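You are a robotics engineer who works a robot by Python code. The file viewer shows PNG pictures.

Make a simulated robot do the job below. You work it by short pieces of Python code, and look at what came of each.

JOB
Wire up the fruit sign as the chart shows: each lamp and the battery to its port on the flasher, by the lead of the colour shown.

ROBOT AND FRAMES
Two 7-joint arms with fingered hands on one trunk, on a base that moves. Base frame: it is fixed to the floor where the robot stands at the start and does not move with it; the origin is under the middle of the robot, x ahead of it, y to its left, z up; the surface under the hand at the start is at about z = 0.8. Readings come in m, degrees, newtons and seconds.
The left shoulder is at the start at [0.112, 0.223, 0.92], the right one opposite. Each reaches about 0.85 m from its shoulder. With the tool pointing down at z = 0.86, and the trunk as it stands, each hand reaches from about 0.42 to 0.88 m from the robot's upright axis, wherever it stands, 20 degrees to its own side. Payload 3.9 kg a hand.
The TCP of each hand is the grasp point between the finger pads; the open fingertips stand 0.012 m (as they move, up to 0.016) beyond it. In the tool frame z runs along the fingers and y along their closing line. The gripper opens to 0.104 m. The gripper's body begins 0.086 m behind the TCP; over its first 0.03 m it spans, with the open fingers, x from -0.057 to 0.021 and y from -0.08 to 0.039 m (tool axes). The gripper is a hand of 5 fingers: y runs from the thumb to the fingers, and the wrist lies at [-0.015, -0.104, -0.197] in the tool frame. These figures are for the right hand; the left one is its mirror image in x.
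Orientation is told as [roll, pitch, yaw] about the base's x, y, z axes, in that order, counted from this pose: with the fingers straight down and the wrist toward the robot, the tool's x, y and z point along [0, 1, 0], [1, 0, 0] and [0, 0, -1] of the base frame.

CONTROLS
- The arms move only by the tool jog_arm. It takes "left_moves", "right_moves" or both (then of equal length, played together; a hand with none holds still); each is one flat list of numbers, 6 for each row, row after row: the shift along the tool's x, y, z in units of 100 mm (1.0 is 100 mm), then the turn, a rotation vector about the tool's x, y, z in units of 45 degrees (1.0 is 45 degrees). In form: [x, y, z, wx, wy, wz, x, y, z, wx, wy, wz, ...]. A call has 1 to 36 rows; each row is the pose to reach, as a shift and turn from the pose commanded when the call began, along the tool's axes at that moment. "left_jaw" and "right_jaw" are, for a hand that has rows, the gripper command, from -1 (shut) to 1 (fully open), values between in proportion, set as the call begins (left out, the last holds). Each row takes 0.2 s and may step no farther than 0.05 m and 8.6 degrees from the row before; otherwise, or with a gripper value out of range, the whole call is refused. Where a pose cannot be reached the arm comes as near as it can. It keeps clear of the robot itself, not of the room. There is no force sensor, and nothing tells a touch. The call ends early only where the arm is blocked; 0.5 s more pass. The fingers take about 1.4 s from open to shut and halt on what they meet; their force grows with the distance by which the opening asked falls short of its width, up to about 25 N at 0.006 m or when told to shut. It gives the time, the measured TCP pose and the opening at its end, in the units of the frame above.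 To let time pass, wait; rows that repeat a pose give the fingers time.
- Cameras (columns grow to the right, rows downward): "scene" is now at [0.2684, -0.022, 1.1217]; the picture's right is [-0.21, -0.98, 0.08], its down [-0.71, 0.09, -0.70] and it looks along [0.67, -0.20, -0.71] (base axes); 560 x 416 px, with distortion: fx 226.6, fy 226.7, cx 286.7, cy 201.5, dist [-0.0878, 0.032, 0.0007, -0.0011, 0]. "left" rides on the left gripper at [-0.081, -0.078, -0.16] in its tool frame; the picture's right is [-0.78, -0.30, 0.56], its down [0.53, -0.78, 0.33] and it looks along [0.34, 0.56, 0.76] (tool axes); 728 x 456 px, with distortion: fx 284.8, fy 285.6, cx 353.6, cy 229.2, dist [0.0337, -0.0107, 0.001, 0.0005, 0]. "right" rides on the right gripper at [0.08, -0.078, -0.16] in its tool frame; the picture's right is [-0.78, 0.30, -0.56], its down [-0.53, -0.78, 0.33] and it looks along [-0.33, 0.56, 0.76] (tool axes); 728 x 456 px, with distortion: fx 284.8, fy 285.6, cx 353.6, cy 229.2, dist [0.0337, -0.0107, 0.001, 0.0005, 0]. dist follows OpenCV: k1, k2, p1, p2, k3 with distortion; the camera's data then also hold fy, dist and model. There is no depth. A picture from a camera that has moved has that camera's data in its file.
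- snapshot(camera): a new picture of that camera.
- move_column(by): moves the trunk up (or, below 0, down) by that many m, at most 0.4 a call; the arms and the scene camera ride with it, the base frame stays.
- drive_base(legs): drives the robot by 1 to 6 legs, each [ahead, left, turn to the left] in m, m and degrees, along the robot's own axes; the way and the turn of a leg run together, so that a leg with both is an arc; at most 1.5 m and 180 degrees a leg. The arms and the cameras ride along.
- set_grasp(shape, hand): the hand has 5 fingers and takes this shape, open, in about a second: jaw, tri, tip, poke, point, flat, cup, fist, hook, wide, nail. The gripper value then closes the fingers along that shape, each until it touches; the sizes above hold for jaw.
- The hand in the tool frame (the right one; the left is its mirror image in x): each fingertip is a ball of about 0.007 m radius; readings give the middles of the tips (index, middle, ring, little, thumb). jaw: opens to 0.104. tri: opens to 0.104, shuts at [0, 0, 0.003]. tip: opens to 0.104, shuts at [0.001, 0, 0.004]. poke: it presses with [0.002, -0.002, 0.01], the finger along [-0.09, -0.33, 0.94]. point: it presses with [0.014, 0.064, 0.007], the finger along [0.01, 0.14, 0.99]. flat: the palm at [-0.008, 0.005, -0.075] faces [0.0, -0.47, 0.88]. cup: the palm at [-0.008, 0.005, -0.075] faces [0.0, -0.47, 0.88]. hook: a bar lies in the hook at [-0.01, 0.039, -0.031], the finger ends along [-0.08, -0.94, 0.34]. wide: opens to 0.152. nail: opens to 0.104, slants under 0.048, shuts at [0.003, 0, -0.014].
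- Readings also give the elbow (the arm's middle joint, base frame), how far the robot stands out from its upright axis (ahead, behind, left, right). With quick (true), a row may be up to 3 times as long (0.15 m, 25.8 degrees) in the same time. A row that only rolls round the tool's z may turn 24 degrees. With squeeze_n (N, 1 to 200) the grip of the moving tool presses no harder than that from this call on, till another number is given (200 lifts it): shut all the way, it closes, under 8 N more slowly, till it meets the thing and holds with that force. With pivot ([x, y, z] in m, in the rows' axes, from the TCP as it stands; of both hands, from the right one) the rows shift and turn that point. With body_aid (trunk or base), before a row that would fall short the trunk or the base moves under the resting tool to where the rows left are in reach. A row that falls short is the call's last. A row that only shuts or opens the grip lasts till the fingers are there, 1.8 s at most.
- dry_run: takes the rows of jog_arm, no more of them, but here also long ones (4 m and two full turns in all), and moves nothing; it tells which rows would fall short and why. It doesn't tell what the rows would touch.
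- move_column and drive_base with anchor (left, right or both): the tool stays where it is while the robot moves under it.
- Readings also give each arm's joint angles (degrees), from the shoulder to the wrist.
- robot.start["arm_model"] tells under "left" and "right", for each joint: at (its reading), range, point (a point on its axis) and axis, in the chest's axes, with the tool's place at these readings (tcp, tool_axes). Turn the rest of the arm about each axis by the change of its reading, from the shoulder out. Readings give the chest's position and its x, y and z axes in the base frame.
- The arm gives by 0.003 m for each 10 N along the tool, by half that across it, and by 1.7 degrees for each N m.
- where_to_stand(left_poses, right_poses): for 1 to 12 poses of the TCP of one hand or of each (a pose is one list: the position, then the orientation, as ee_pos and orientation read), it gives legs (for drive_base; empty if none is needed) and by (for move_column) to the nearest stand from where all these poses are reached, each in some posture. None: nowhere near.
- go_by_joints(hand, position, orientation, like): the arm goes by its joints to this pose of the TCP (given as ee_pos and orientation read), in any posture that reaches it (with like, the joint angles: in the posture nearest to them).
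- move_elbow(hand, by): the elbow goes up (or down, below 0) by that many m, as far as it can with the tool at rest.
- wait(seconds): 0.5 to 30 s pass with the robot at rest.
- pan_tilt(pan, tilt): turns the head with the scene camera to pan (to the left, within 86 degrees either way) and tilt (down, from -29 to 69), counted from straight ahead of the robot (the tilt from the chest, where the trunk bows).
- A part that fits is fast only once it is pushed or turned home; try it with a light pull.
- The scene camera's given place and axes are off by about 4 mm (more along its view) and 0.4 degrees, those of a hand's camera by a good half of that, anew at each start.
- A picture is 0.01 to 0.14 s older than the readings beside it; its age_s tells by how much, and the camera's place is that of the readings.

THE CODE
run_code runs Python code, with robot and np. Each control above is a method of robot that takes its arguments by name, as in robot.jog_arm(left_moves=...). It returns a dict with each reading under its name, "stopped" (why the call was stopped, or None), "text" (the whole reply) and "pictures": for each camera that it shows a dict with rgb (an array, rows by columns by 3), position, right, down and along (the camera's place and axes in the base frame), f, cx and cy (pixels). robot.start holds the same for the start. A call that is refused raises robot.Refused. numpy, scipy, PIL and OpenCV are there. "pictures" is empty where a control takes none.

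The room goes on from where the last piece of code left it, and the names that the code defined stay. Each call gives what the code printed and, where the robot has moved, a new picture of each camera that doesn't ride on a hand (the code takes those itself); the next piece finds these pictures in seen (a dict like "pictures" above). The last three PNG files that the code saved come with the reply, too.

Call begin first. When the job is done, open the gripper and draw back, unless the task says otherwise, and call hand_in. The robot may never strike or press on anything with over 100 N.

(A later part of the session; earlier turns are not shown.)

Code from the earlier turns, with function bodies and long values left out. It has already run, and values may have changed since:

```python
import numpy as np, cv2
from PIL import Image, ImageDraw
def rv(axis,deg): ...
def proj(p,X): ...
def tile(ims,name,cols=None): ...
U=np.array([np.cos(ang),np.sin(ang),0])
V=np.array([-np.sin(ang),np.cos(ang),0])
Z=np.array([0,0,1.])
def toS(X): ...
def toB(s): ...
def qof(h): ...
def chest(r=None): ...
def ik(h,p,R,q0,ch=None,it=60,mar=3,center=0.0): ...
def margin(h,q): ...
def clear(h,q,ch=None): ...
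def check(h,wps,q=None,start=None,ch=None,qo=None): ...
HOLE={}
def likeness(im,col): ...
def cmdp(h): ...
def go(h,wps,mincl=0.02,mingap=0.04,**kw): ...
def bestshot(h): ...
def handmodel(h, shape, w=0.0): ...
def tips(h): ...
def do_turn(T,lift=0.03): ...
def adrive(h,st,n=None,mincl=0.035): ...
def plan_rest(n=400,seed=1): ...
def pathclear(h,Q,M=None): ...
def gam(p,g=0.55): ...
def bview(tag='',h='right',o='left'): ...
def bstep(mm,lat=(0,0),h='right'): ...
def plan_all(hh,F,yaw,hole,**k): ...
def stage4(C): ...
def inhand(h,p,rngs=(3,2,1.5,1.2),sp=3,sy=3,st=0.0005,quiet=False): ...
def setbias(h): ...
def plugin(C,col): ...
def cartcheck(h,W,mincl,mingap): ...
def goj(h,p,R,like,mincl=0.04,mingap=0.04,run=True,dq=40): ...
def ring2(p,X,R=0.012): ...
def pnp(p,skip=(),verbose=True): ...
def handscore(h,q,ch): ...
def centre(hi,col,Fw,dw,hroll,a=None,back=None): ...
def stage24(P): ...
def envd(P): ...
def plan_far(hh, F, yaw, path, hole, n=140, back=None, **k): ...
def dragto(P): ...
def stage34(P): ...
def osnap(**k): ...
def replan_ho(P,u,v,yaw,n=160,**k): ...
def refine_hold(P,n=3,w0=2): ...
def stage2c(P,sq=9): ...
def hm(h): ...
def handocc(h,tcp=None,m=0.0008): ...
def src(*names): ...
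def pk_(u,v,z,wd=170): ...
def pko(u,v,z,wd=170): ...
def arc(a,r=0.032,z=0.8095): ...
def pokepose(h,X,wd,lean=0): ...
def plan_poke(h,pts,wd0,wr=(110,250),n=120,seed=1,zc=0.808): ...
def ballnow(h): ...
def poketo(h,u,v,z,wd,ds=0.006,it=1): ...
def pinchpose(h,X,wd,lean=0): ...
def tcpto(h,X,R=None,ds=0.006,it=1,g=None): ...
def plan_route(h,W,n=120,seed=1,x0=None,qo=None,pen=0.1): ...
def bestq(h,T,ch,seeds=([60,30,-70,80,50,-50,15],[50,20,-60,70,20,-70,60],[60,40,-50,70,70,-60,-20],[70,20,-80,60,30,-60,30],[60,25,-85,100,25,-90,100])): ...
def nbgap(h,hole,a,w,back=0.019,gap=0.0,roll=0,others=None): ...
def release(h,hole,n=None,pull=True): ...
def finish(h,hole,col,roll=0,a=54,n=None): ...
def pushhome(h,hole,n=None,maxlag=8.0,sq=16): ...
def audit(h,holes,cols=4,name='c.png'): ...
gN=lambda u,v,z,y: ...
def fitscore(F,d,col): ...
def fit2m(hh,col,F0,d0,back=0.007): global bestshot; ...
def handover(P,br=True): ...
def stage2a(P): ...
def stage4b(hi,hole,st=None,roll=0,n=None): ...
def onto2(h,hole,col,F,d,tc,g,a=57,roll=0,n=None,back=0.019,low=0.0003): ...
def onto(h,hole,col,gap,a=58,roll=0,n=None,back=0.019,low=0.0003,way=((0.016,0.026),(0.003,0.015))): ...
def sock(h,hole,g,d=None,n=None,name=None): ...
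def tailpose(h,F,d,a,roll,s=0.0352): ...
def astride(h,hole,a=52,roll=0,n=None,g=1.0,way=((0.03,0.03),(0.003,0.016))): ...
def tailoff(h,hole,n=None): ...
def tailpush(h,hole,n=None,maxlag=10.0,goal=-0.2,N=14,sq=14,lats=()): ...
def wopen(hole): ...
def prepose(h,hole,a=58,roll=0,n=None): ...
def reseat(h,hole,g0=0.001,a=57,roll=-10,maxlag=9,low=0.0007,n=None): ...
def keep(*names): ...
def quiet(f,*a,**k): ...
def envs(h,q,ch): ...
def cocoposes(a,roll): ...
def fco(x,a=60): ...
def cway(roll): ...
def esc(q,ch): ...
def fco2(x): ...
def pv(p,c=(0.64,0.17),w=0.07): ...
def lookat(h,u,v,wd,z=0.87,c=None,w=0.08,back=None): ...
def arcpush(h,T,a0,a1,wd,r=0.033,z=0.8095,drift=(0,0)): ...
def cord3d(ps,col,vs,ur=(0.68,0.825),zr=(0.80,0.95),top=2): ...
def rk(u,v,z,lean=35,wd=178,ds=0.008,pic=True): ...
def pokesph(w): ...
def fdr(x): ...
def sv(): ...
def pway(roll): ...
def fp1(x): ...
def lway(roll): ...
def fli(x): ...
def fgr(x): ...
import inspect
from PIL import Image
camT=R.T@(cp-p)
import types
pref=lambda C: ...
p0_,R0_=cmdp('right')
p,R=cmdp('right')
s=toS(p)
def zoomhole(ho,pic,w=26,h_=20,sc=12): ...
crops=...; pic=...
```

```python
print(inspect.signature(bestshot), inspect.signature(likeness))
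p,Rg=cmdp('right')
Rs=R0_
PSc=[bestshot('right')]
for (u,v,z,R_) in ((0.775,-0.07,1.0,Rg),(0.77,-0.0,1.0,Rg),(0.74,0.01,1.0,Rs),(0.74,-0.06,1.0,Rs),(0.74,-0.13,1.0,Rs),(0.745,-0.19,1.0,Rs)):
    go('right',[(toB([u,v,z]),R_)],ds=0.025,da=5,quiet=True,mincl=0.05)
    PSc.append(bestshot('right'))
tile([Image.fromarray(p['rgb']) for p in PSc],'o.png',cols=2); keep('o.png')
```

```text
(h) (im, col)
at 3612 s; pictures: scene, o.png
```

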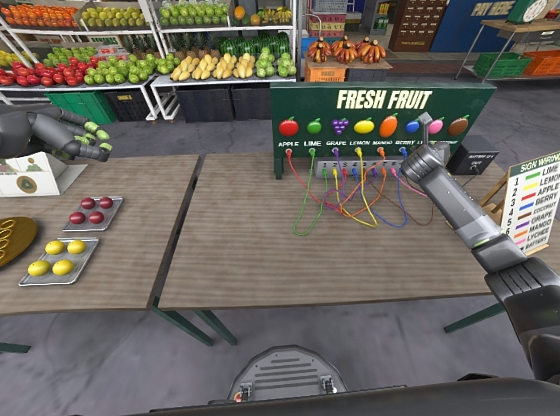

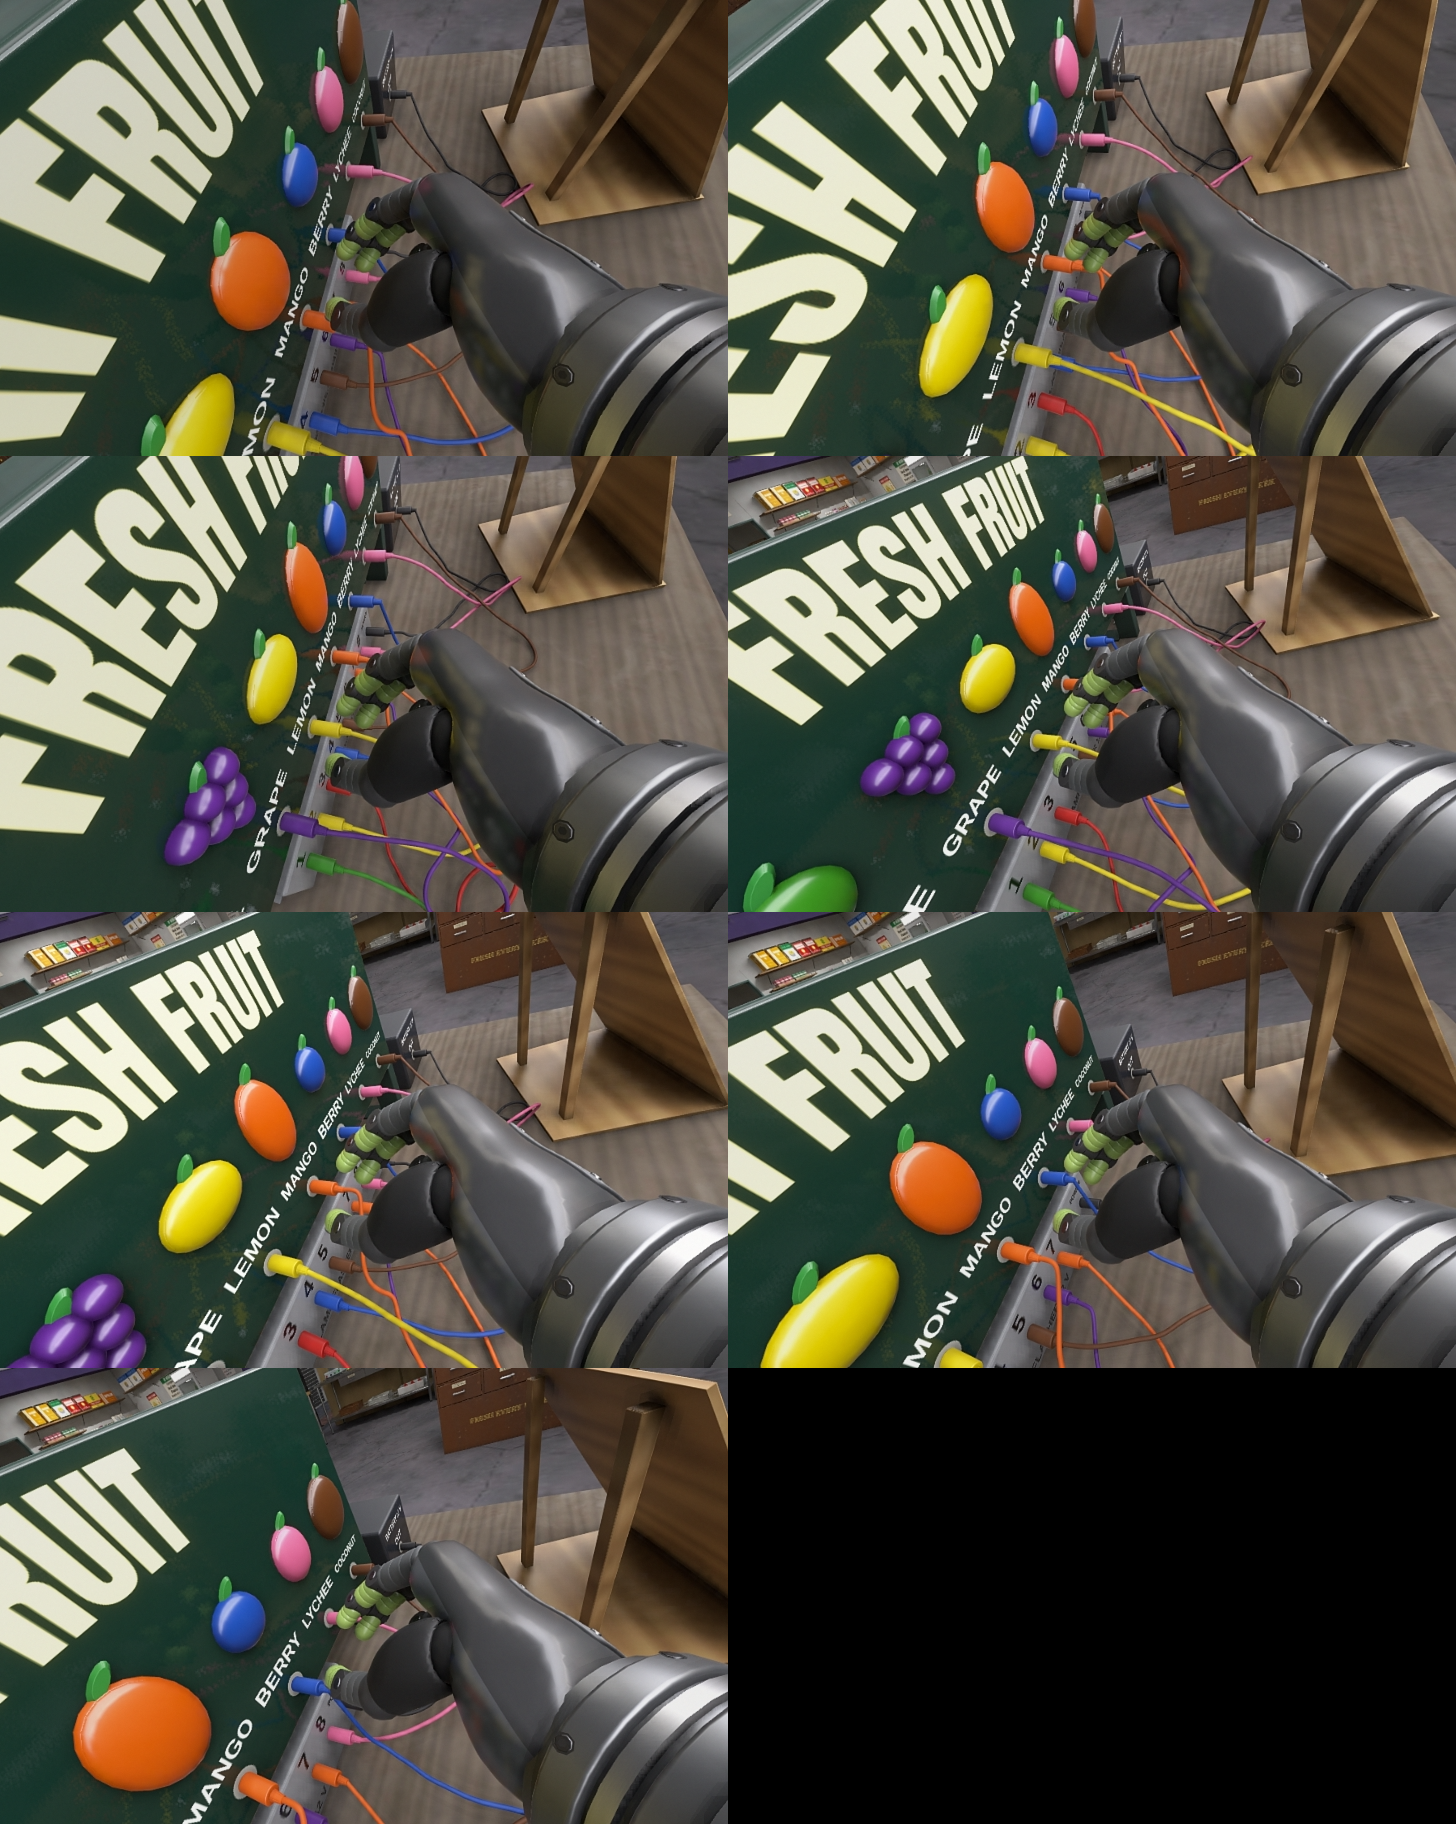

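```python
import cv2
poly=np.array([(668,505),(696,446),(742,395),(832,350),(870,340),(925,345),(1035,420),(1248,570),(1320,560),(1456,585),(1456,912),(1055,912),(1040,860),(955,785),(902,666),(860,675),(770,710),(730,700),(645,638),(650,590),(700,594),(732,604),(760,552),(730,552),(695,526)])/2
HM=np.zeros((456,728),np.uint8); cv2.fillPoly(HM,[poly.astype(np.int32)],1)
us=np.arange(0.60,0.806,0.002); vs=np.arange(-0.26,0.06,0.002); zs=np.arange(0.80,0.95,0.002)
UU,VV,ZZ=np.meshgrid(us,vs,zs,indexing='ij'); SS=np.c_[UU.ravel(),VV.ravel(),ZZ.ravel()]
X=toB([0,0,0])+SS[:,:1]*U+SS[:,1:2]*V+SS[:,2:]*Z
XY=[proj(p,X) for p in PSc]
CORD={}
for col in ('orange','purple','brown','blue','yellow','pink','red'):
    hit=np.zeros(len(X)); seen_=np.zeros(len(X))
    for p,xy in zip(PSc,XY):
        M=cv2.dilate((likeness(p['rgb'].astype(float),col)>0.35).astype(np.uint8),np.ones((2,2),np.uint8))
        hsv=cv2.cvtColor(p['rgb'],cv2.COLOR_RGB2HSV); oth=(hsv[...,1]>130)&(hsv[...,2]>110)&(M==0)
        ix=np.round(xy).astype(int); ok=(ix[:,0]>=0)&(ix[:,0]<728)&(ix[:,1]>=0)&(ix[:,1]<456); ix=np.clip(ix,0,[727,455])
        ok&=HM[ix[:,1],ix[:,0]]==0; ok&=~oth[ix[:,1],ix[:,0]]
        seen_+=ok; hit+=ok&(M[ix[:,1],ix[:,0]]>0)
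    m=(hit>=3)&(hit==seen_); CORD[col]=SS[m]; print(col,m.sum())
cols={'orange':(255,130,0),'purple':(130,40,200),'brown':(120,70,30),'blue':(30,70,255),'yellow':(230,210,0),'pink':(255,100,180),'red':(230,0,0)}
def plot(extra=None,name='o.png'):
    im=Image.new('RGB',(1500,1150),'white'); d=ImageDraw.Draw(im); k=2800
    fT=lambda s:((0.06-s[1])*k+20,(0.84-s[0])*k+10); fF=lambda s:((0.06-s[1])*k+20,(0.96-s[2])*k+690); fS=lambda s:((0.84-s[0])*k*0.8+950,(0.96-s[2])*k*0.8+690)
    for v in np.arange(-0.26,0.061,0.02): d.line([fT([0.84,v,0]),fT([0.6,v,0])],fill=(220,220,220)); d.line([fF([0,v,0.96]),fF([0,v,0.8])],fill=(220,220,220)); d.text(fT([0.84,v,0]),'%.2f'%v,fill=0)
    for u in np.arange(0.6,0.841,0.02): d.line([fT([u,0.06,0]),fT([u,-0.26,0])],fill=(220,220,220)); d.text(fT([u,-0.26,0]),'%.2f'%u,fill=0); d.line([fS([u,0,0.96]),fS([u,0,0.8])],fill=(220,220,220)); d.text(fS([u,0,0.97]),'%.2f'%u,fill=0)
    for z in np.arange(0.8,0.961,0.02): d.line([fF([0,0.06,z]),fF([0,-0.26,z])],fill=(220,220,220)); d.text(fF([0,-0.255,z]),'%.2f'%z,fill=0); d.line([fS([0.84,0,z]),fS([0.6,0,z])],fill=(220,220,220))
    if extra is not None:
        for s,r in zip(*extra):
            for f_,kk in ((fT,k),(fF,k),(fS,k*0.8)): x,y=f_(s); d.ellipse([x-r*kk,y-r*kk,x+r*kk,y+r*kk],outline=(0,160,0))
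    for c,P_ in CORD.items():
        for s in P_:
            for f_ in (fT,fF,fS): x,y=f_(s); d.ellipse([x-2,y-2,x+2,y+2],fill=cols[c])
    for ho,P_ in HOLE.items():
        s=toS(np.array(P_))
        if -0.26<s[1]<0.06:
            for f_ in (fT,fF): x,y=f_(s); d.ellipse([x-18,y-18,x+18,y+18],outline=0); d.text((x-10,y-5),ho,fill=0)
    im.save(name)
plot(); keep('o.png')
```

```text
orange 10289
purple 1515
brown 13188
blue 2967
yellow 1928
pink 2318
red 8517
at 3612 s; pictures: o.png
```

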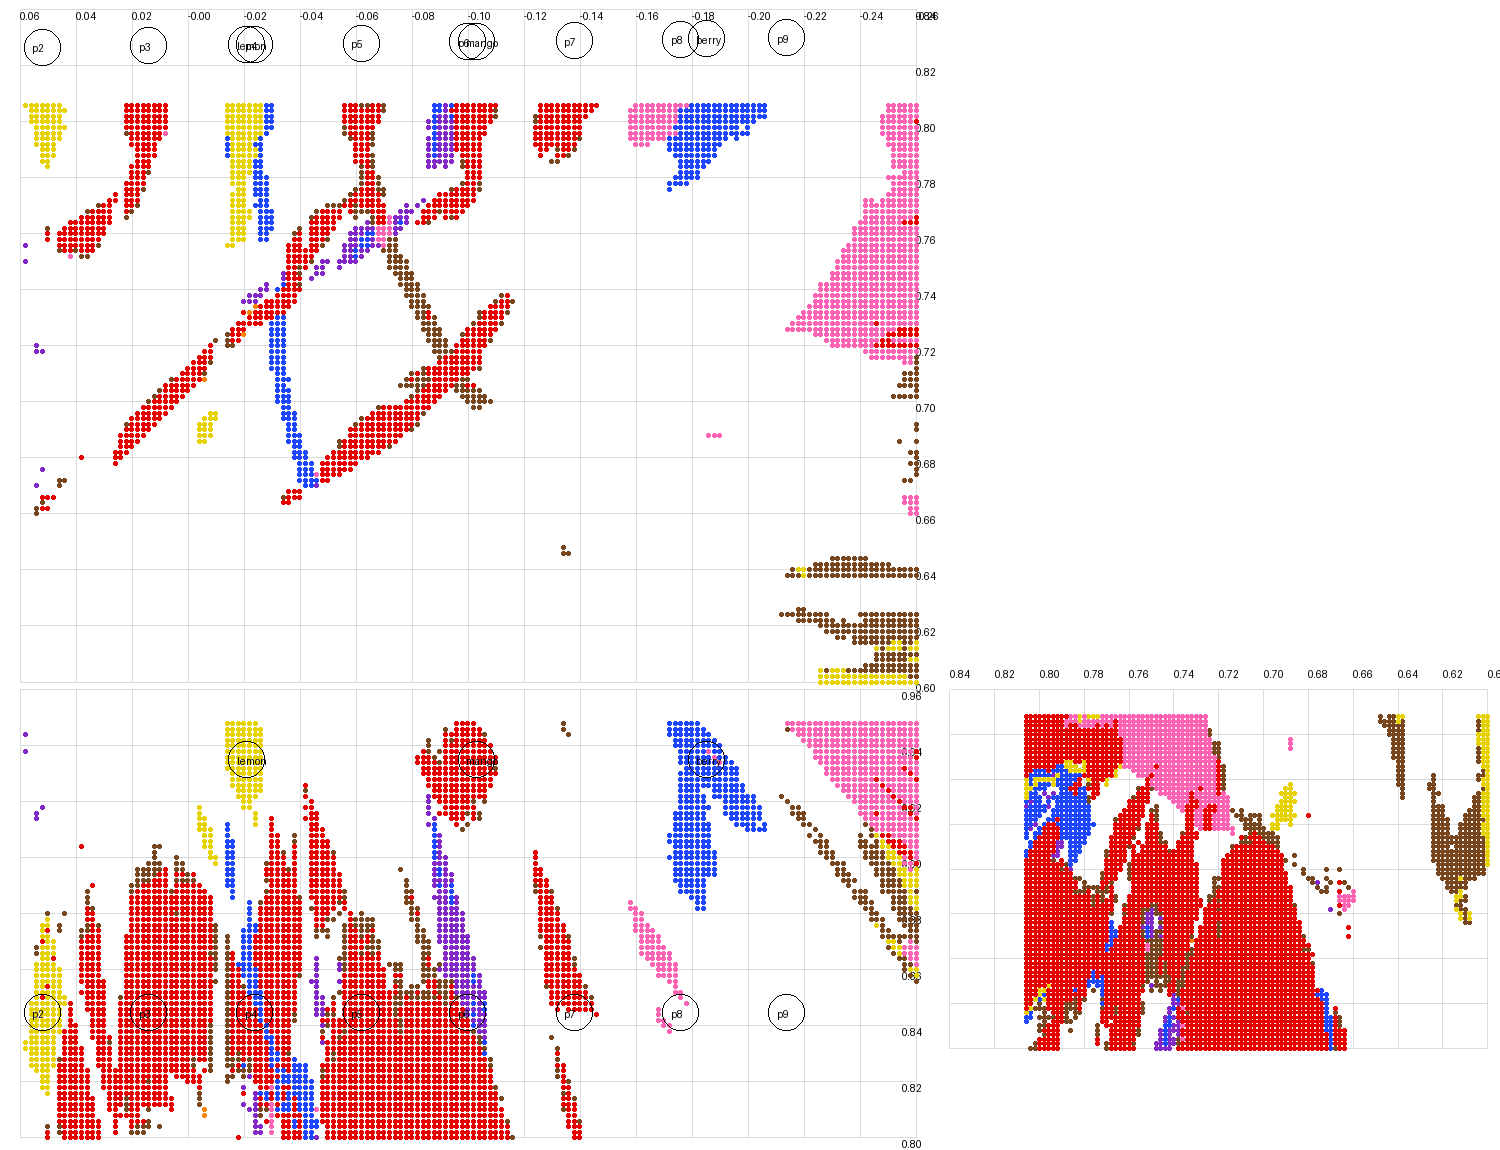

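```python
p,R=cmdp('right')
def pitched(deg,yaw=0): return rv(Z,yaw)@rv(V,-deg)@Rs
for dg in (25,35):
  for (u,v,z) in ((0.64,-0.14,0.97),(0.62,-0.12,0.96),(0.64,-0.06,0.96)):
    R2=pitched(dg); W=[(toB([0.72,-0.14,1.01]),R),(toB([u+0.02,v,1.0]),R),(toB([u,v,z]),R2)]
    c=check('right',W); print(dg,(u,v,z),{k:c[k] for k in c if k!='q'},c['q'].round(0),'cam',toS(toB([u,v,z])+R2@camT).round(3),'toolz',(R2[:,2]@np.c_[U,V,Z]).round(2))
```

```text
25 (0.64, -0.14, 0.97) {'err': np.float64(0.0001), 'mar': 2, 'cl': (0.118, 'fore-table'), 'gap': 0.481} [ 13.  45. -31. 107. -44. -75. 170.] cam [ 0.493 -0.049  1.06 ] toolz [ 0.99 -0.04 -0.11]
25 (0.62, -0.12, 0.96) {'err': np.float64(0.0001), 'mar': 1, 'cl': (0.109, 'fore-table'), 'gap': 0.475} [ 11.  44. -33. 110. -46. -79. 171.] cam [ 0.473 -0.029  1.05 ] toolz [ 0.99 -0.04 -0.11]
25 (0.64, -0.06, 0.96) {'err': np.float64(0.0001), 'mar': 4, 'cl': (0.104, 'fore-table'), 'gap': 0.416} [ 19.  37. -42. 106. -49. -85. 168.] cam [0.493 0.031 1.05 ] toolz [ 0.99 -0.04 -0.11]
35 (0.64, -0.14, 0.97) {'err': np.float64(0.0002), 'mar': 0, 'cl': (0.075, 'fore-table'), 'gap': 0.461} [  4.  25. -11. 101. -66. -56. 172.] cam [ 0.479 -0.049  1.033] toolz [ 1.   -0.04  0.06]
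35 (0.62, -0.12, 0.96) {'err': np.float64(0.0001), 'mar': 0, 'cl': (0.068, 'fore-table'), 'gap': 0.456} [  0.  22. -10. 104. -70. -57. 172.] cam [ 0.459 -0.029  1.023] toolz [ 1.   -0.04  0.06]
35 (0.64, -0.06, 0.96) {'err': np.float64(0.0001), 'mar': 0, 'cl': (0.065, 'fore-table'), 'gap': 0.416} [  8.  21. -23. 100. -71. -67. 172.] cam [0.479 0.031 1.023] toolz [ 1.   -0.04  0.06]
at 3612 s; pictures: none, as the robot has not moved
```

```python
p,R=cmdp('right'); R2=pitched(17)
W=[(toB([0.72,-0.14,1.01]),R),(toB([0.65,-0.14,1.01]),R),(toB([0.62,-0.16,0.975]),R2)]
c=check('right',W); print({k:c[k] for k in c if k!='q'},c['q'].round(0), envs('right',c['q'],chest()))
go('right',W,ds=0.025,da=5,quiet=True,mincl=0.05)
PF=[bestshot('right')]
go('right',[(toB([0.60,-0.10,0.97]),rv(Z,12)@R2)],ds=0.025,da=5,quiet=True,mincl=0.05)
PF.append(bestshot('right'))
Image.fromarray(PF[0]['rgb']).resize((1456,912)).save('a.png'); Image.fromarray(PF[1]['rgb']).resize((1456,912)).save('o.png'); keep('a.png','o.png')
```

```text
{'err': np.float64(0.0002), 'mar': 10, 'cl': (0.115, 'palm-easel'), 'gap': 0.481} [ 10.  51. -27. 114. -32. -78. 162.] {}
at 3618 s; pictures: scene, a.png, o.png
```

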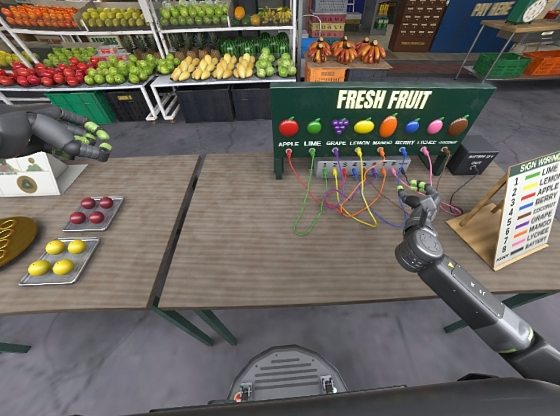

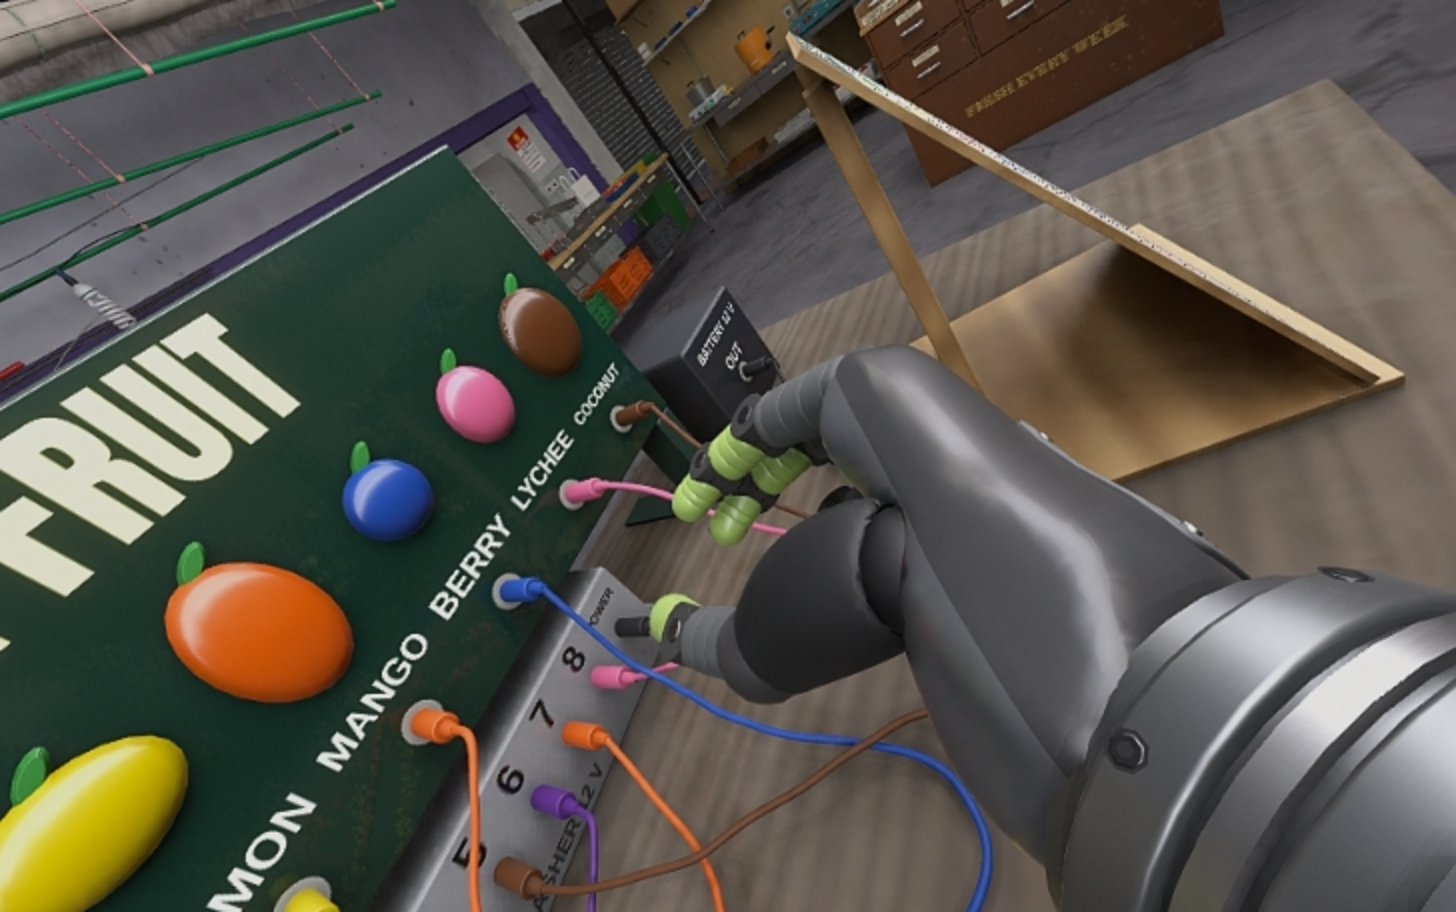

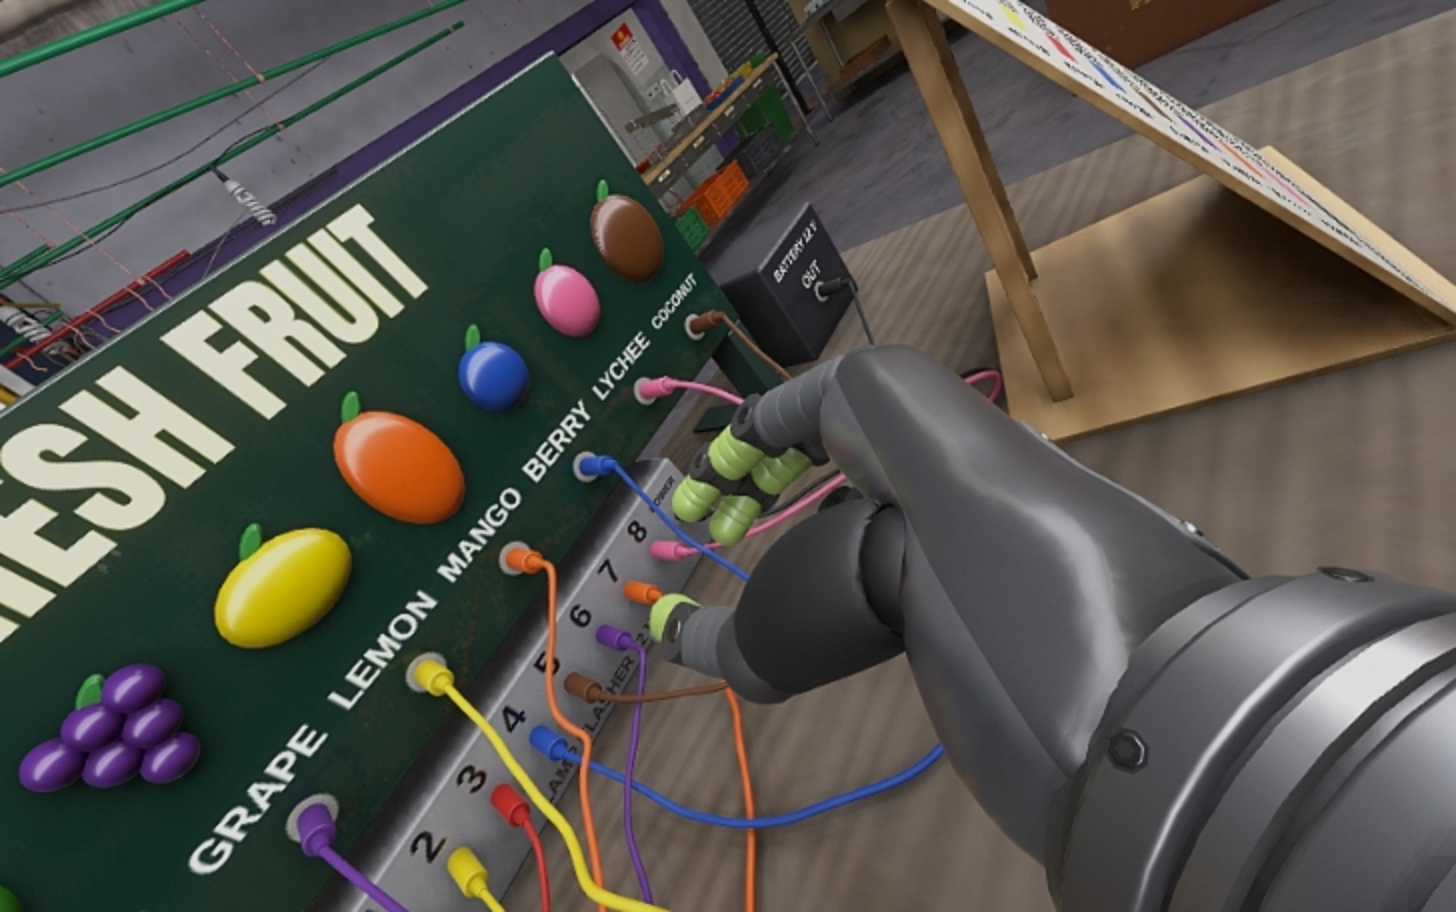

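```python
ALLP=PSc+PF
XY=[proj(p,X) for p in ALLP]
def cmask(rgb,col):
    hsv=cv2.cvtColor(rgb,cv2.COLOR_RGB2HSV).astype(int); h,s,v=hsv[...,0]*2,hsv[...,1],hsv[...,2]
    return {'orange':(h>12)&(h<34)&(s>150)&(v>150),'brown':(h>8)&(h<30)&(s>105)&(v<=165)&(v>60),'purple':(h>255)&(h<295)&(s>90),'blue':(h>205)&(h<245)&(s>110),'yellow':(h>42)&(h<65)&(s>130)&(v>130),'pink':(h>315)&(h<350)&(s>80)&(v>130),'red':((h>350)|(h<9))&(s>150)}[col]
CORD={}
for col in ('orange','purple','brown','blue','yellow','pink','red'):
    hit=np.zeros(len(X)); seen_=np.zeros(len(X)); hf=np.zeros(len(X))
    for i,(p,xy) in enumerate(zip(ALLP,XY)):
        M=cv2.dilate(cmask(p['rgb'],col).astype(np.uint8),np.ones((3,3),np.uint8))
        hsv=cv2.cvtColor(p['rgb'],cv2.COLOR_RGB2HSV); oth=(hsv[...,1]>130)&(hsv[...,2]>110)&(M==0)
        ix=np.round(xy).astype(int); ok=(ix[:,0]>=0)&(ix[:,0]<728)&(ix[:,1]>=0)&(ix[:,1]<456); ix=np.clip(ix,0,[727,455])
        ok&=HM[ix[:,1],ix[:,0]]==0; ok&=~oth[ix[:,1],ix[:,0]]
        hh=ok&(M[ix[:,1],ix[:,0]]>0); seen_+=ok; hit+=hh
        if i>=7: hf+=hh
    m=(hit>=3)&(hit==seen_)&(hf>=1)&(hit-hf>=1)&((SS[:,1]>-0.2)|(SS[:,0]>0.7)); CORD[col]=SS[m]; print(col,m.sum())
Mh=handmodel('right','tri',0.004)
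pre,tk=prepose('right','p6',57,-10)
Pw=toS(Mh[0]@tk[1].T+tk[0])
plot((Pw[::2],Mh[1][::2])); keep('o.png')
```

```text
orange 3772
purple 2667
brown 7391
blue 8676
yellow 2717
pink 1404
red 1058
at 3618 s; pictures: o.png
```

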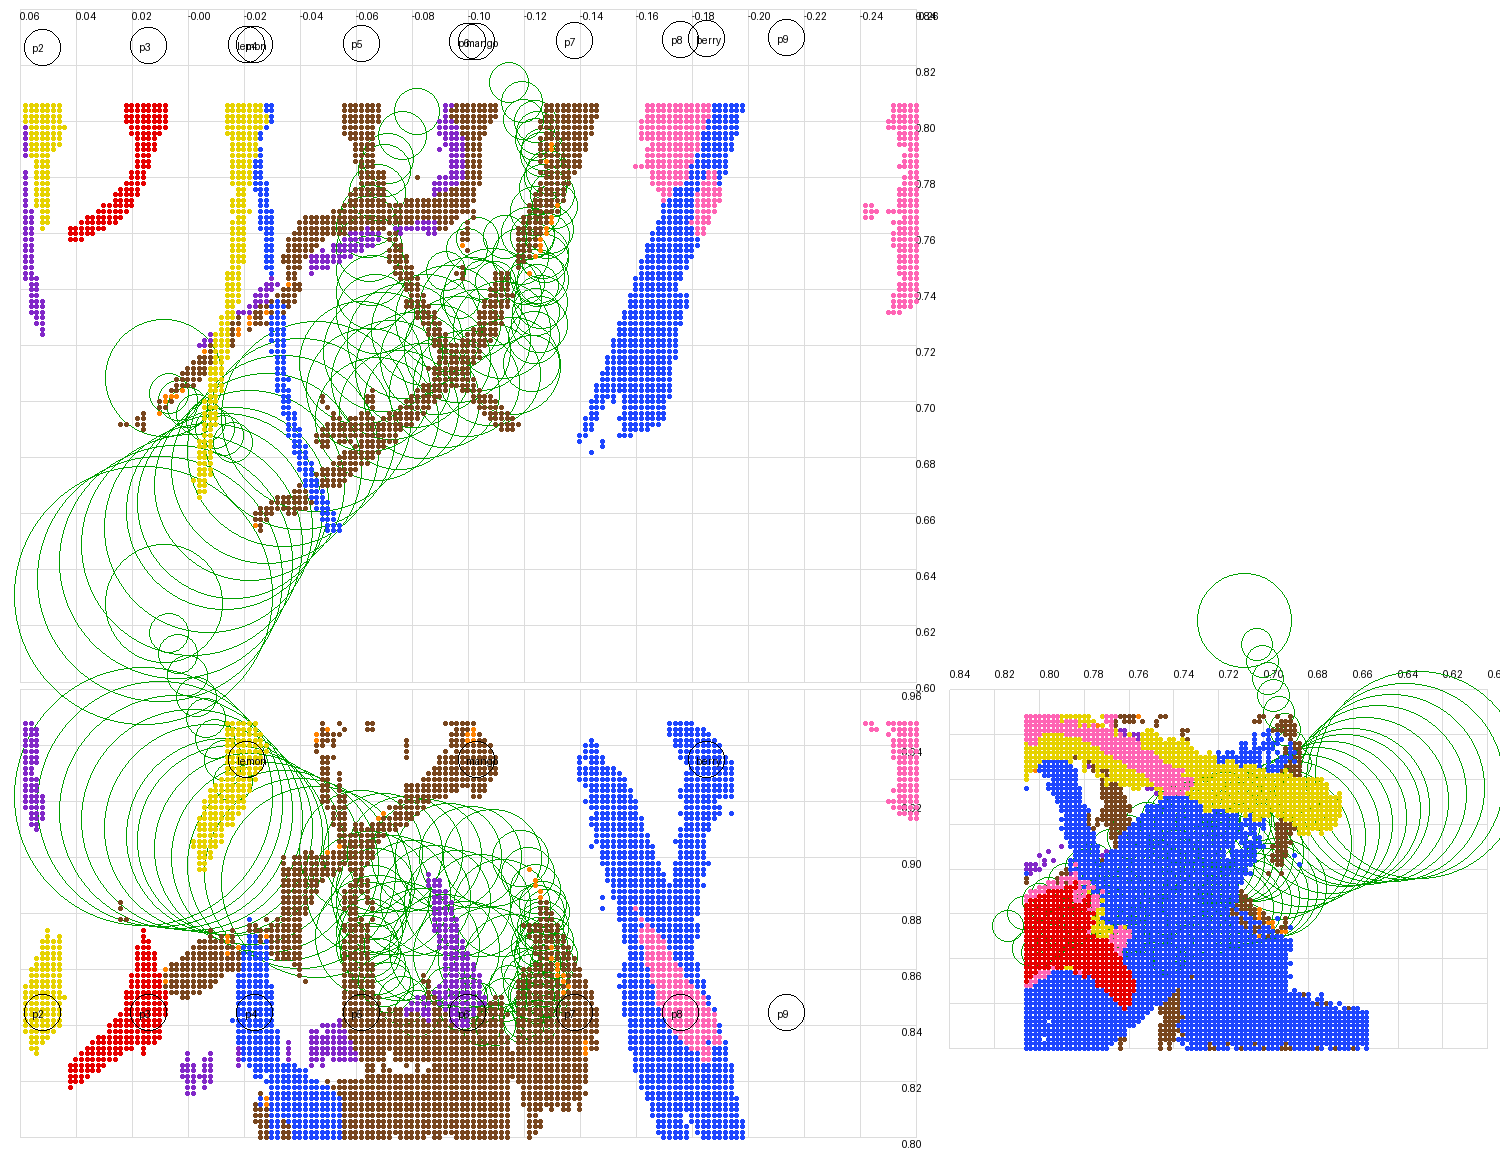

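```python
from scipy.optimize import least_squares as lsq
from scipy.ndimage import map_coordinates as mc, distance_transform_edt as edt
from scipy.interpolate import CubicSpline
INIT={'orangeT':[(0.80,-0.103,0.935),(0.785,-0.103,0.935),(0.772,-0.097,0.932),(0.768,-0.06,0.908),(0.76,-0.04,0.893),(0.737,-0.032,0.873),(0.70,0.008,0.857),(0.67,0.04,0.84)],
'orangeB':[(0.80,-0.138,0.845),(0.785,-0.136,0.843),(0.75,-0.122,0.825),(0.715,-0.098,0.808),(0.685,-0.065,0.803),(0.66,-0.025,0.803)],
'brownB':[(0.80,-0.062,0.845),(0.78,-0.064,0.843),(0.74,-0.08,0.828),(0.71,-0.097,0.815),(0.69,-0.12,0.807),(0.665,-0.18,0.803)],
'purpleB':[(0.80,-0.10,0.845),(0.785,-0.1,0.845),(0.772,-0.092,0.843),(0.755,-0.055,0.835),(0.735,-0.02,0.825),(0.72,0.0,0.82)],
'blueT':[(0.80,-0.185,0.935),(0.79,-0.185,0.933),(0.765,-0.175,0.89),(0.73,-0.168,0.85),(0.69,-0.165,0.825),(0.65,-0.13,0.805),(0.64,-0.08,0.803)],
'blueB':[(0.80,-0.024,0.845),(0.76,-0.026,0.838),(0.72,-0.032,0.822),(0.68,-0.04,0.808),(0.655,-0.052,0.803)],
'yellowT':[(0.80,-0.021,0.935),(0.76,-0.018,0.93),(0.72,-0.012,0.918),(0.68,-0.005,0.905),(0.655,0.0,0.885),(0.635,0.015,0.85)],
'pinkB':[(0.80,-0.176,0.845),(0.78,-0.178,0.843),(0.74,-0.2,0.825),(0.70,-0.25,0.81)]}
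def S2B(S): S=np.atleast_2d(S); return toB([0,0,0])+S[:,:1]*U+S[:,1:2]*V+S[:,2:]*Z
def dense(C,n=60):
    C=np.array(C); t=np.r_[0,np.cumsum(np.linalg.norm(np.diff(C,axis=0),axis=1))]; return CubicSpline(t,C,bc_type='natural')(np.linspace(0,t[-1],n))
POLY={}
for nm,C0 in INIT.items():
    col=nm[:-1]; C0=np.array(C0); DT=[]
    for p in ALLP:
        m=cmask(p['rgb'],col)
        if col=='brown': m&=cv2.dilate(cmask(p['rgb'],'orange').astype(np.uint8),np.ones((5,5),np.uint8))==0
        DT.append(cv2.GaussianBlur((edt(~m)-edt(m)*0.5).astype(np.float32),(0,0),0.8))
    def vis(C):
        out=[]
        for p in ALLP:
            xy=proj(p,S2B(dense(C))); ix=np.round(xy).astype(int); ok=(ix[:,0]>=3)&(ix[:,0]<725)&(ix[:,1]>=3)&(ix[:,1]<450); ix=np.clip(ix,0,[727,455]); out.append(ok&(cv2.dilate(HM,np.ones((9,9),np.uint8))[ix[:,1],ix[:,0]]==0))
        return out
    C=C0.copy()
    for it in range(3):
        VI=vis(C)
        def res(x):
            Cc=np.vstack([C0[:1],x.reshape(-1,3)]); D=S2B(dense(Cc)); r=[]
            for p,dt,ok in zip(ALLP,DT,VI):
                xy=proj(p,D[ok]) if ok.any() else np.zeros((0,2)); r.append(np.maximum(mc(dt,[xy[:,1],xy[:,0]],order=1,mode='nearest')+1,0))
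            r.append(((Cc-C0)[1:]*150).ravel()); r.append(np.minimum(Cc[:,2]-0.802,0)*5000); return np.concatenate(r)
        C=np.vstack([C0[:1],lsq(res,C[1:].ravel(),loss='soft_l1',diff_step=None,x_scale=0.003,max_nfev=40).x.reshape(-1,3)])
    POLY[nm]=dense(C,80); print(nm,C.round(3).tolist())
ims_=[]
for i in (0,5,7,8):
    p=ALLP[i]; im=Image.fromarray(p['rgb']); d=ImageDraw.Draw(im)
    for nm,P_ in POLY.items():
        for x,y in proj(p,S2B(P_[::2])): d.point((x,y),fill=(0,255,255))
    ims_.append(im.crop((180,200,540,456)).resize((720,512)))
tile(ims_,'o.png',cols=2); keep('o.png')
```

```text
orangeT [[0.8, -0.103, 0.935], [0.785, -0.102, 0.936], [0.782, -0.102, 0.937], [0.766, -0.061, 0.906], [0.754, -0.039, 0.89], [0.747, -0.038, 0.881], [0.71, -0.002, 0.862], [0.673, 0.033, 0.834]]
orangeB [[0.8, -0.138, 0.845], [0.786, -0.134, 0.844], [0.753, -0.118, 0.83], [0.717, -0.1, 0.817], [0.685, -0.067, 0.811], [0.656, -0.028, 0.809]]
brownB [[0.8, -0.062, 0.845], [0.78, -0.064, 0.842], [0.738, -0.082, 0.834], [0.708, -0.098, 0.83], [0.687, -0.12, 0.825], [0.643, -0.167, 0.81]]
purpleB [[0.8, -0.1, 0.845], [0.784, -0.099, 0.843], [0.771, -0.091, 0.844], [0.756, -0.056, 0.835], [0.737, -0.025, 0.832], [0.737, -0.025, 0.832]]
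Traceback (most recent call last):
  File "code448", line 35, in <module>
    C=np.vstack([C0[:1],lsq(res,C[1:].ravel(),loss='soft_l1',diff_step=None,x_scale=0.003,max_nfev=40).x.reshape(-1,3)])
                        ~~~^^^^^^^^^^^^^^^^^^^^^^^^^^^^^^^^^^^^^^^^^^^^^^^^^^^^^^^^^^^^^^^^^^^^^^^^^^^
  File "code448", line 33, in res
    xy=proj(p,D[ok]) if ok.any() else np.zeros((0,2)); r.append(np.maximum(mc(dt,[xy[:,1],xy[:,0]],order=1,mode='nearest')+1,0))
                                                                                  ~~^^^^^
IndexError: too many indices for array: array is 1-dimensional, but 2 were indexed
at 3618 s; pictures: none, as the robot has not moved
```

```python
HMd=cv2.dilate(HM,np.ones((9,9),np.uint8))
def fitcord(nm,C0):
    col=nm[:-1]; C0=np.array(C0); DT=[]
    for p in ALLP:
        m=cmask(p['rgb'],col)
        if col=='brown': m&=cv2.dilate(cmask(p['rgb'],'orange').astype(np.uint8),np.ones((5,5),np.uint8))==0
        DT.append(cv2.GaussianBlur((edt(~m)-edt(m)*0.5).astype(np.float32),(0,0),0.8))
    C=C0.copy()
    for it in range(3):
        VI=[]
        for p in ALLP:
            xy=proj(p,S2B(dense(C))); ix=np.round(xy).astype(int); ok=(ix[:,0]>=3)&(ix[:,0]<725)&(ix[:,1]>=3)&(ix[:,1]<450); ix=np.clip(ix,0,[727,455]); VI.append(ok&(HMd[ix[:,1],ix[:,0]]==0))
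        def res(x):
            Cc=np.vstack([C0[:1],x.reshape(-1,3)]); D=S2B(dense(Cc)); r=[]
            for p,dt,ok in zip(ALLP,DT,VI):
                xy=proj(p,D)[ok]; r.append(np.maximum(mc(dt,[xy[:,1],xy[:,0]],order=1,mode='nearest')+1,0))
            r.append(((Cc-C0)[1:]*150).ravel()); r.append(np.minimum(Cc[:,2]-0.802,0)*5000); return np.concatenate(r)
        C=np.vstack([C0[:1],lsq(res,C[1:].ravel(),loss='soft_l1',x_scale=0.003,max_nfev=40).x.reshape(-1,3)])
    print(nm,C.round(3).tolist()); return dense(C,80)
for nm in ('blueT','blueB','yellowT','pinkB'): POLY[nm]=fitcord(nm,INIT[nm])
POLY['purpleB']=dense([[0.8,-0.1,0.845],[0.784,-0.099,0.843],[0.771,-0.091,0.844],[0.756,-0.056,0.835],[0.737,-0.025,0.832],[0.71,0.015,0.83]],80)
ims_=[]
for i in (0,5,7,8):
    p=ALLP[i]; im=Image.fromarray(p['rgb']).crop((180,200,540,456)).resize((720,512)); d=ImageDraw.Draw(im)
    for nm,P_ in POLY.items():
        for x,y in (proj(p,S2B(P_[::2]))-[180,200]+0.5)*2: d.ellipse([x-1,y-1,x+1,y+1],fill=(0,255,255))
    ims_.append(im)
tile(ims_,'o.png',cols=2); keep('o.png')
```

```text
blueT [[0.8, -0.185, 0.935], [0.796, -0.184, 0.932], [0.78, -0.177, 0.89], [0.733, -0.167, 0.847], [0.685, -0.162, 0.824], [0.598, -0.16, 0.802], [0.584, -0.117, 0.81]]
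blueB [[0.8, -0.024, 0.845], [0.761, -0.028, 0.837], [0.73, -0.031, 0.826], [0.689, -0.037, 0.813], [0.645, -0.059, 0.807]]
yellowT [[0.8, -0.021, 0.935], [0.759, -0.018, 0.932], [0.72, -0.012, 0.917], [0.679, -0.005, 0.907], [0.651, 0.004, 0.895], [0.635, 0.015, 0.851]]
pinkB [[0.8, -0.176, 0.845], [0.809, -0.172, 0.847], [0.743, -0.209, 0.825], [0.716, -0.249, 0.815]]
at 3618 s; pictures: o.png
```

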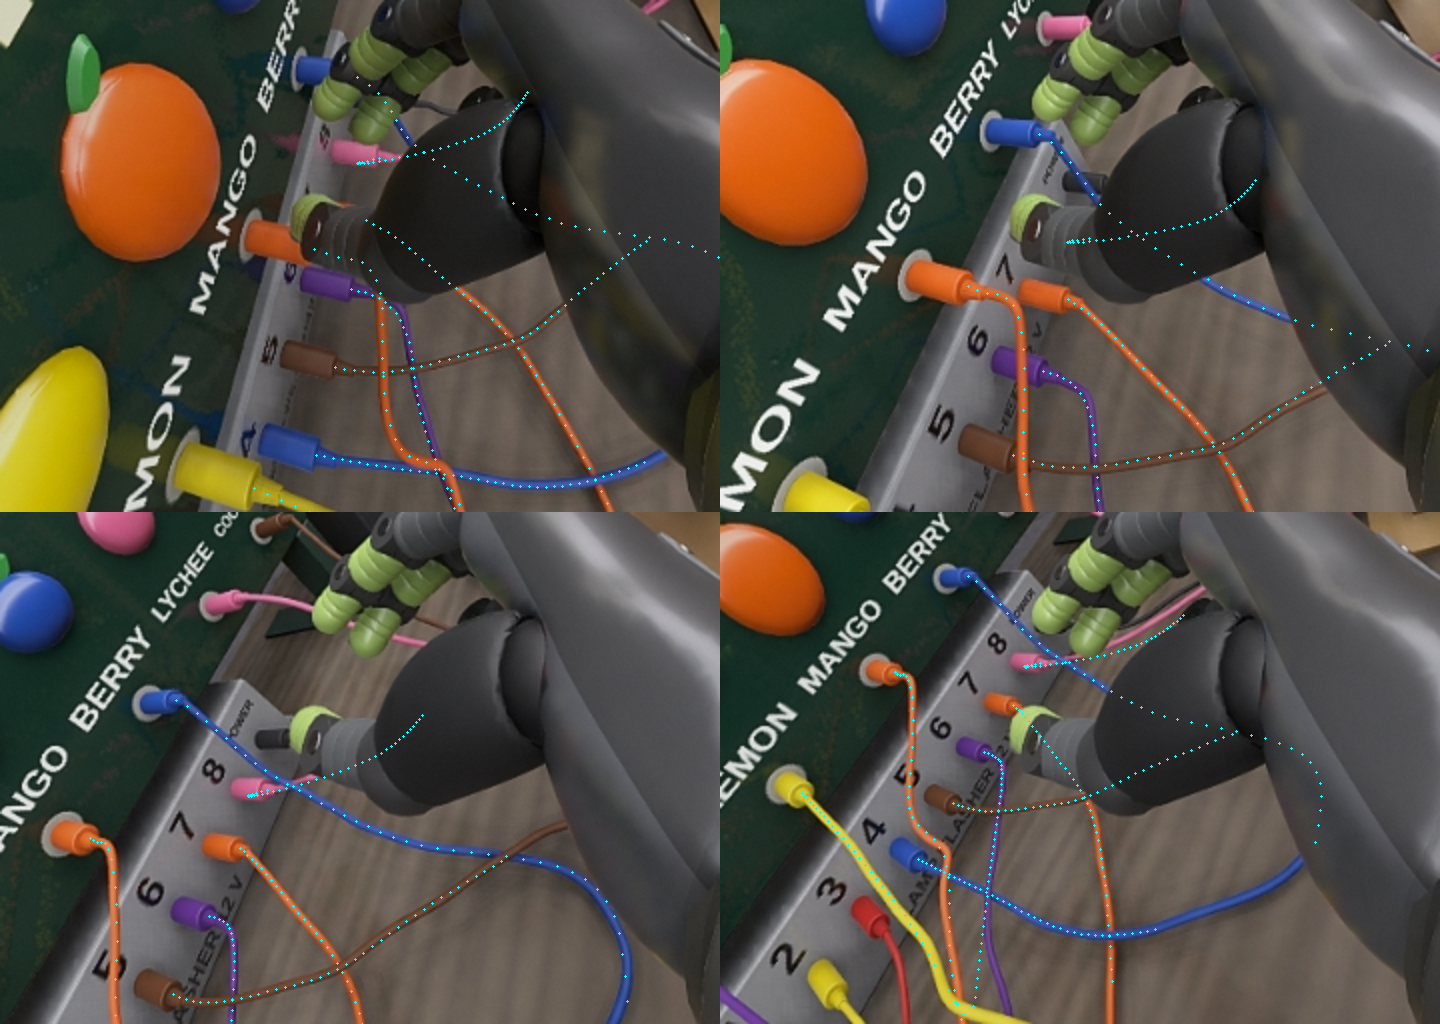

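```python
OBS={k:(S2B(v),0.0022) for k,v in POLY.items()}
OBS['purpleB']=(S2B(POLY['purpleB'][18:]),0.0022)
for ho in HOLE:
    if ho not in('p6','batt'): OBS[ho]=(np.array([np.array(HOLE[ho])-U*t for t in np.linspace(0.003,0.022,6)]),0.007)
from scipy.spatial.distance import cdist
def obsclear(M,pose_,top=3):
    P_=M[0]@pose_[1].T+pose_[0]; r=[(round(float((cdist(P_,O[0])-M[1][:,None]).min()-O[1])*1000,1),k) for k,O in OBS.items()]
    r.append((round(float((P_[:,2]-M[1]).min()-0.8)*1000,1),'table')); return sorted(r)[:top]
Mh=handmodel('right','tri',0.003)
q0=qof('right')
for a in (45,52,59,66):
    for roll in (-45,-30,-15,0,15,30,45):
        pre,tk=prepose('right','p6',a,roll)
        q,e=ik('right',tk[0],tk[1],np.array([40,20,-35,85,-30,-85,130.]),mar=3)
        print(a,roll,obsclear(Mh,tk),'pre',obsclear(Mh,pre,1),'ik',round(e,4),round(margin('right',q)),clear('right',q))
```

```text
45 -45 [(-26.9, 'orangeT'), (-11.1, 'brownB'), (1.2, 'yellowT')] pre [(-33.1, 'yellowT')] ik 0.0055 8 (0.022, 'wrist-table')
45 -30 [(-19.4, 'yellowT'), (-10.1, 'orangeT'), (-4.0, 'brownB')] pre [(-11.0, 'yellowT')] ik 0.0 30 (0.043, 'cam-sign')
45 -15 [(-24.4, 'yellowT'), (1.0, 'orangeT'), (2.2, 'p5')] pre [(13.9, 'orangeT')] ik 0.0 36 (0.035, 'cam-sign')
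45 0 [(0.6, 'orangeB'), (2.1, 'orangeT'), (3.6, 'yellowT')] pre [(14.8, 'orangeT')] ik 0.0002 41 (0.035, 'cam-sign')
45 15 [(-4.5, 'orangeB'), (-0.7, 'p7'), (5.8, 'orangeT')] pre [(17.7, 'orangeT')] ik 0.0 43 (0.034, 'cam-sign')
45 30 [(-7.7, 'orangeB'), (-7.1, 'p7'), (9.4, 'blueT')] pre [(22.4, 'blueT')] ik 0.0001 45 (0.033, 'cam-sign')
45 45 [(-7.0, 'orangeB'), (-6.4, 'p7'), (-3.0, 'blueT')] pre [(9.7, 'blueT')] ik 0.0 45 (0.033, 'cam-sign')
52 -45 [(-18.1, 'yellowT'), (-17.0, 'orangeT'), (-9.9, 'brownB')] pre [(-33.0, 'yellowT')] ik 0.0008 5 (0.004, 'wrist-table')
52 -30 [(-22.3, 'yellowT'), (-8.9, 'orangeT'), (-5.0, 'brownB')] pre [(-12.5, 'yellowT')] ik 0.0001 23 (0.039, 'flange-table')
52 -15 [(-29.3, 'yellowT'), (1.7, 'brownB'), (2.9, 'p5')] pre [(12.3, 'yellowT')] ik 0.0 28 (0.057, 'cam-sign')
52 0 [(-1.8, 'yellowT'), (-0.8, 'orangeB'), (5.2, 'p7')] pre [(16.5, 'orangeT')] ik 0.0001 33 (0.056, 'cam-sign')
52 15 [(-6.4, 'orangeB'), (-0.5, 'p7'), (8.7, 'p5')] pre [(19.1, 'orangeT')] ik 0.0001 37 (0.056, 'cam-sign')
52 30 [(-7.2, 'orangeB'), (-5.8, 'p7'), (11.3, 'blueT')] pre [(23.1, 'blueT')] ik 0.0 42 (0.055, 'cam-sign')
52 45 [(-9.6, 'orangeB'), (-3.8, 'p7'), (0.1, 'blueT')] pre [(10.7, 'blueT')] ik 0.0 46 (0.053, 'palm-table')
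59 -45 [(-28.9, 'yellowT'), (-10.3, 'brownB'), (-10.1, 'table')] pre [(-22.2, 'yellowT')] ik 0.0001 4 (-0.011, 'wrist-table')
59 -30 [(-36.7, 'yellowT'), (-6.3, 'brownB'), (-1.8, 'orangeT')] pre [(-10.5, 'yellowT')] ik 0.0001 14 (0.025, 'wrist-table')
59 -15 [(-34.9, 'yellowT'), (0.5, 'brownB'), (2.6, 'orangeB')] pre [(9.9, 'yellowT')] ik 0.0 19 (0.046, 'flange-table')
59 0 [(-10.3, 'yellowT'), (-2.6, 'orangeB'), (5.2, 'p7')] pre [(17.8, 'orangeT')] ik 0.0001 23 (0.061, 'palm-table')
59 15 [(-7.4, 'orangeB'), (-0.1, 'p7'), (8.4, 'brownB')] pre [(20.4, 'orangeT')] ik 0.0001 27 (0.057, 'palm-table')
59 30 [(-9.0, 'orangeB'), (-4.2, 'p7'), (7.5, 'brownB')] pre [(23.7, 'blueT')] ik 0.0 32 (0.052, 'palm-table')
59 45 [(-8.9, 'orangeB'), (-1.8, 'p7'), (2.9, 'blueT')] pre [(11.6, 'blueT')] ik 0.0001 38 (0.047, 'palm-table')
66 -45 [(-26.1, 'table'), (-14.8, 'yellowT'), (-12.0, 'purpleB')] pre [(-10.0, 'yellowT')] ik 0.0074 3 (-0.019, 'wrist-table')
66 -30 [(-36.2, 'yellowT'), (-7.8, 'brownB'), (-3.1, 'purpleB')] pre [(-4.5, 'yellowT')] ik 0.0 3 (0.005, 'wrist-table')
66 -15 [(-31.4, 'yellowT'), (-4.0, 'orangeB'), (-1.1, 'brownB')] pre [(9.3, 'yellowT')] ik 0.0 8 (0.031, 'flange-table')
66 0 [(-16.8, 'yellowT'), (-7.4, 'orangeB'), (-1.0, 'brownB')] pre [(18.9, 'orangeT')] ik 0.0 12 (0.047, 'flange-table')
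66 15 [(-9.7, 'orangeB'), (-2.1, 'brownB'), (0.3, 'p7')] pre [(21.3, 'orangeT')] ik 0.0 16 (0.048, 'palm-table')
66 30 [(-7.1, 'orangeB'), (-4.2, 'brownB'), (-2.4, 'p7')] pre [(22.2, 'brownB')] ik 0.0 21 (0.044, 'palm-table')
66 45 [(-9.0, 'orangeB'), (-6.6, 'brownB'), (0.4, 'p7')] pre [(12.4, 'blueT')] ik 0.0 27 (0.04, 'palm-table')
at 3618 s; pictures: none, as the robot has not moved
```

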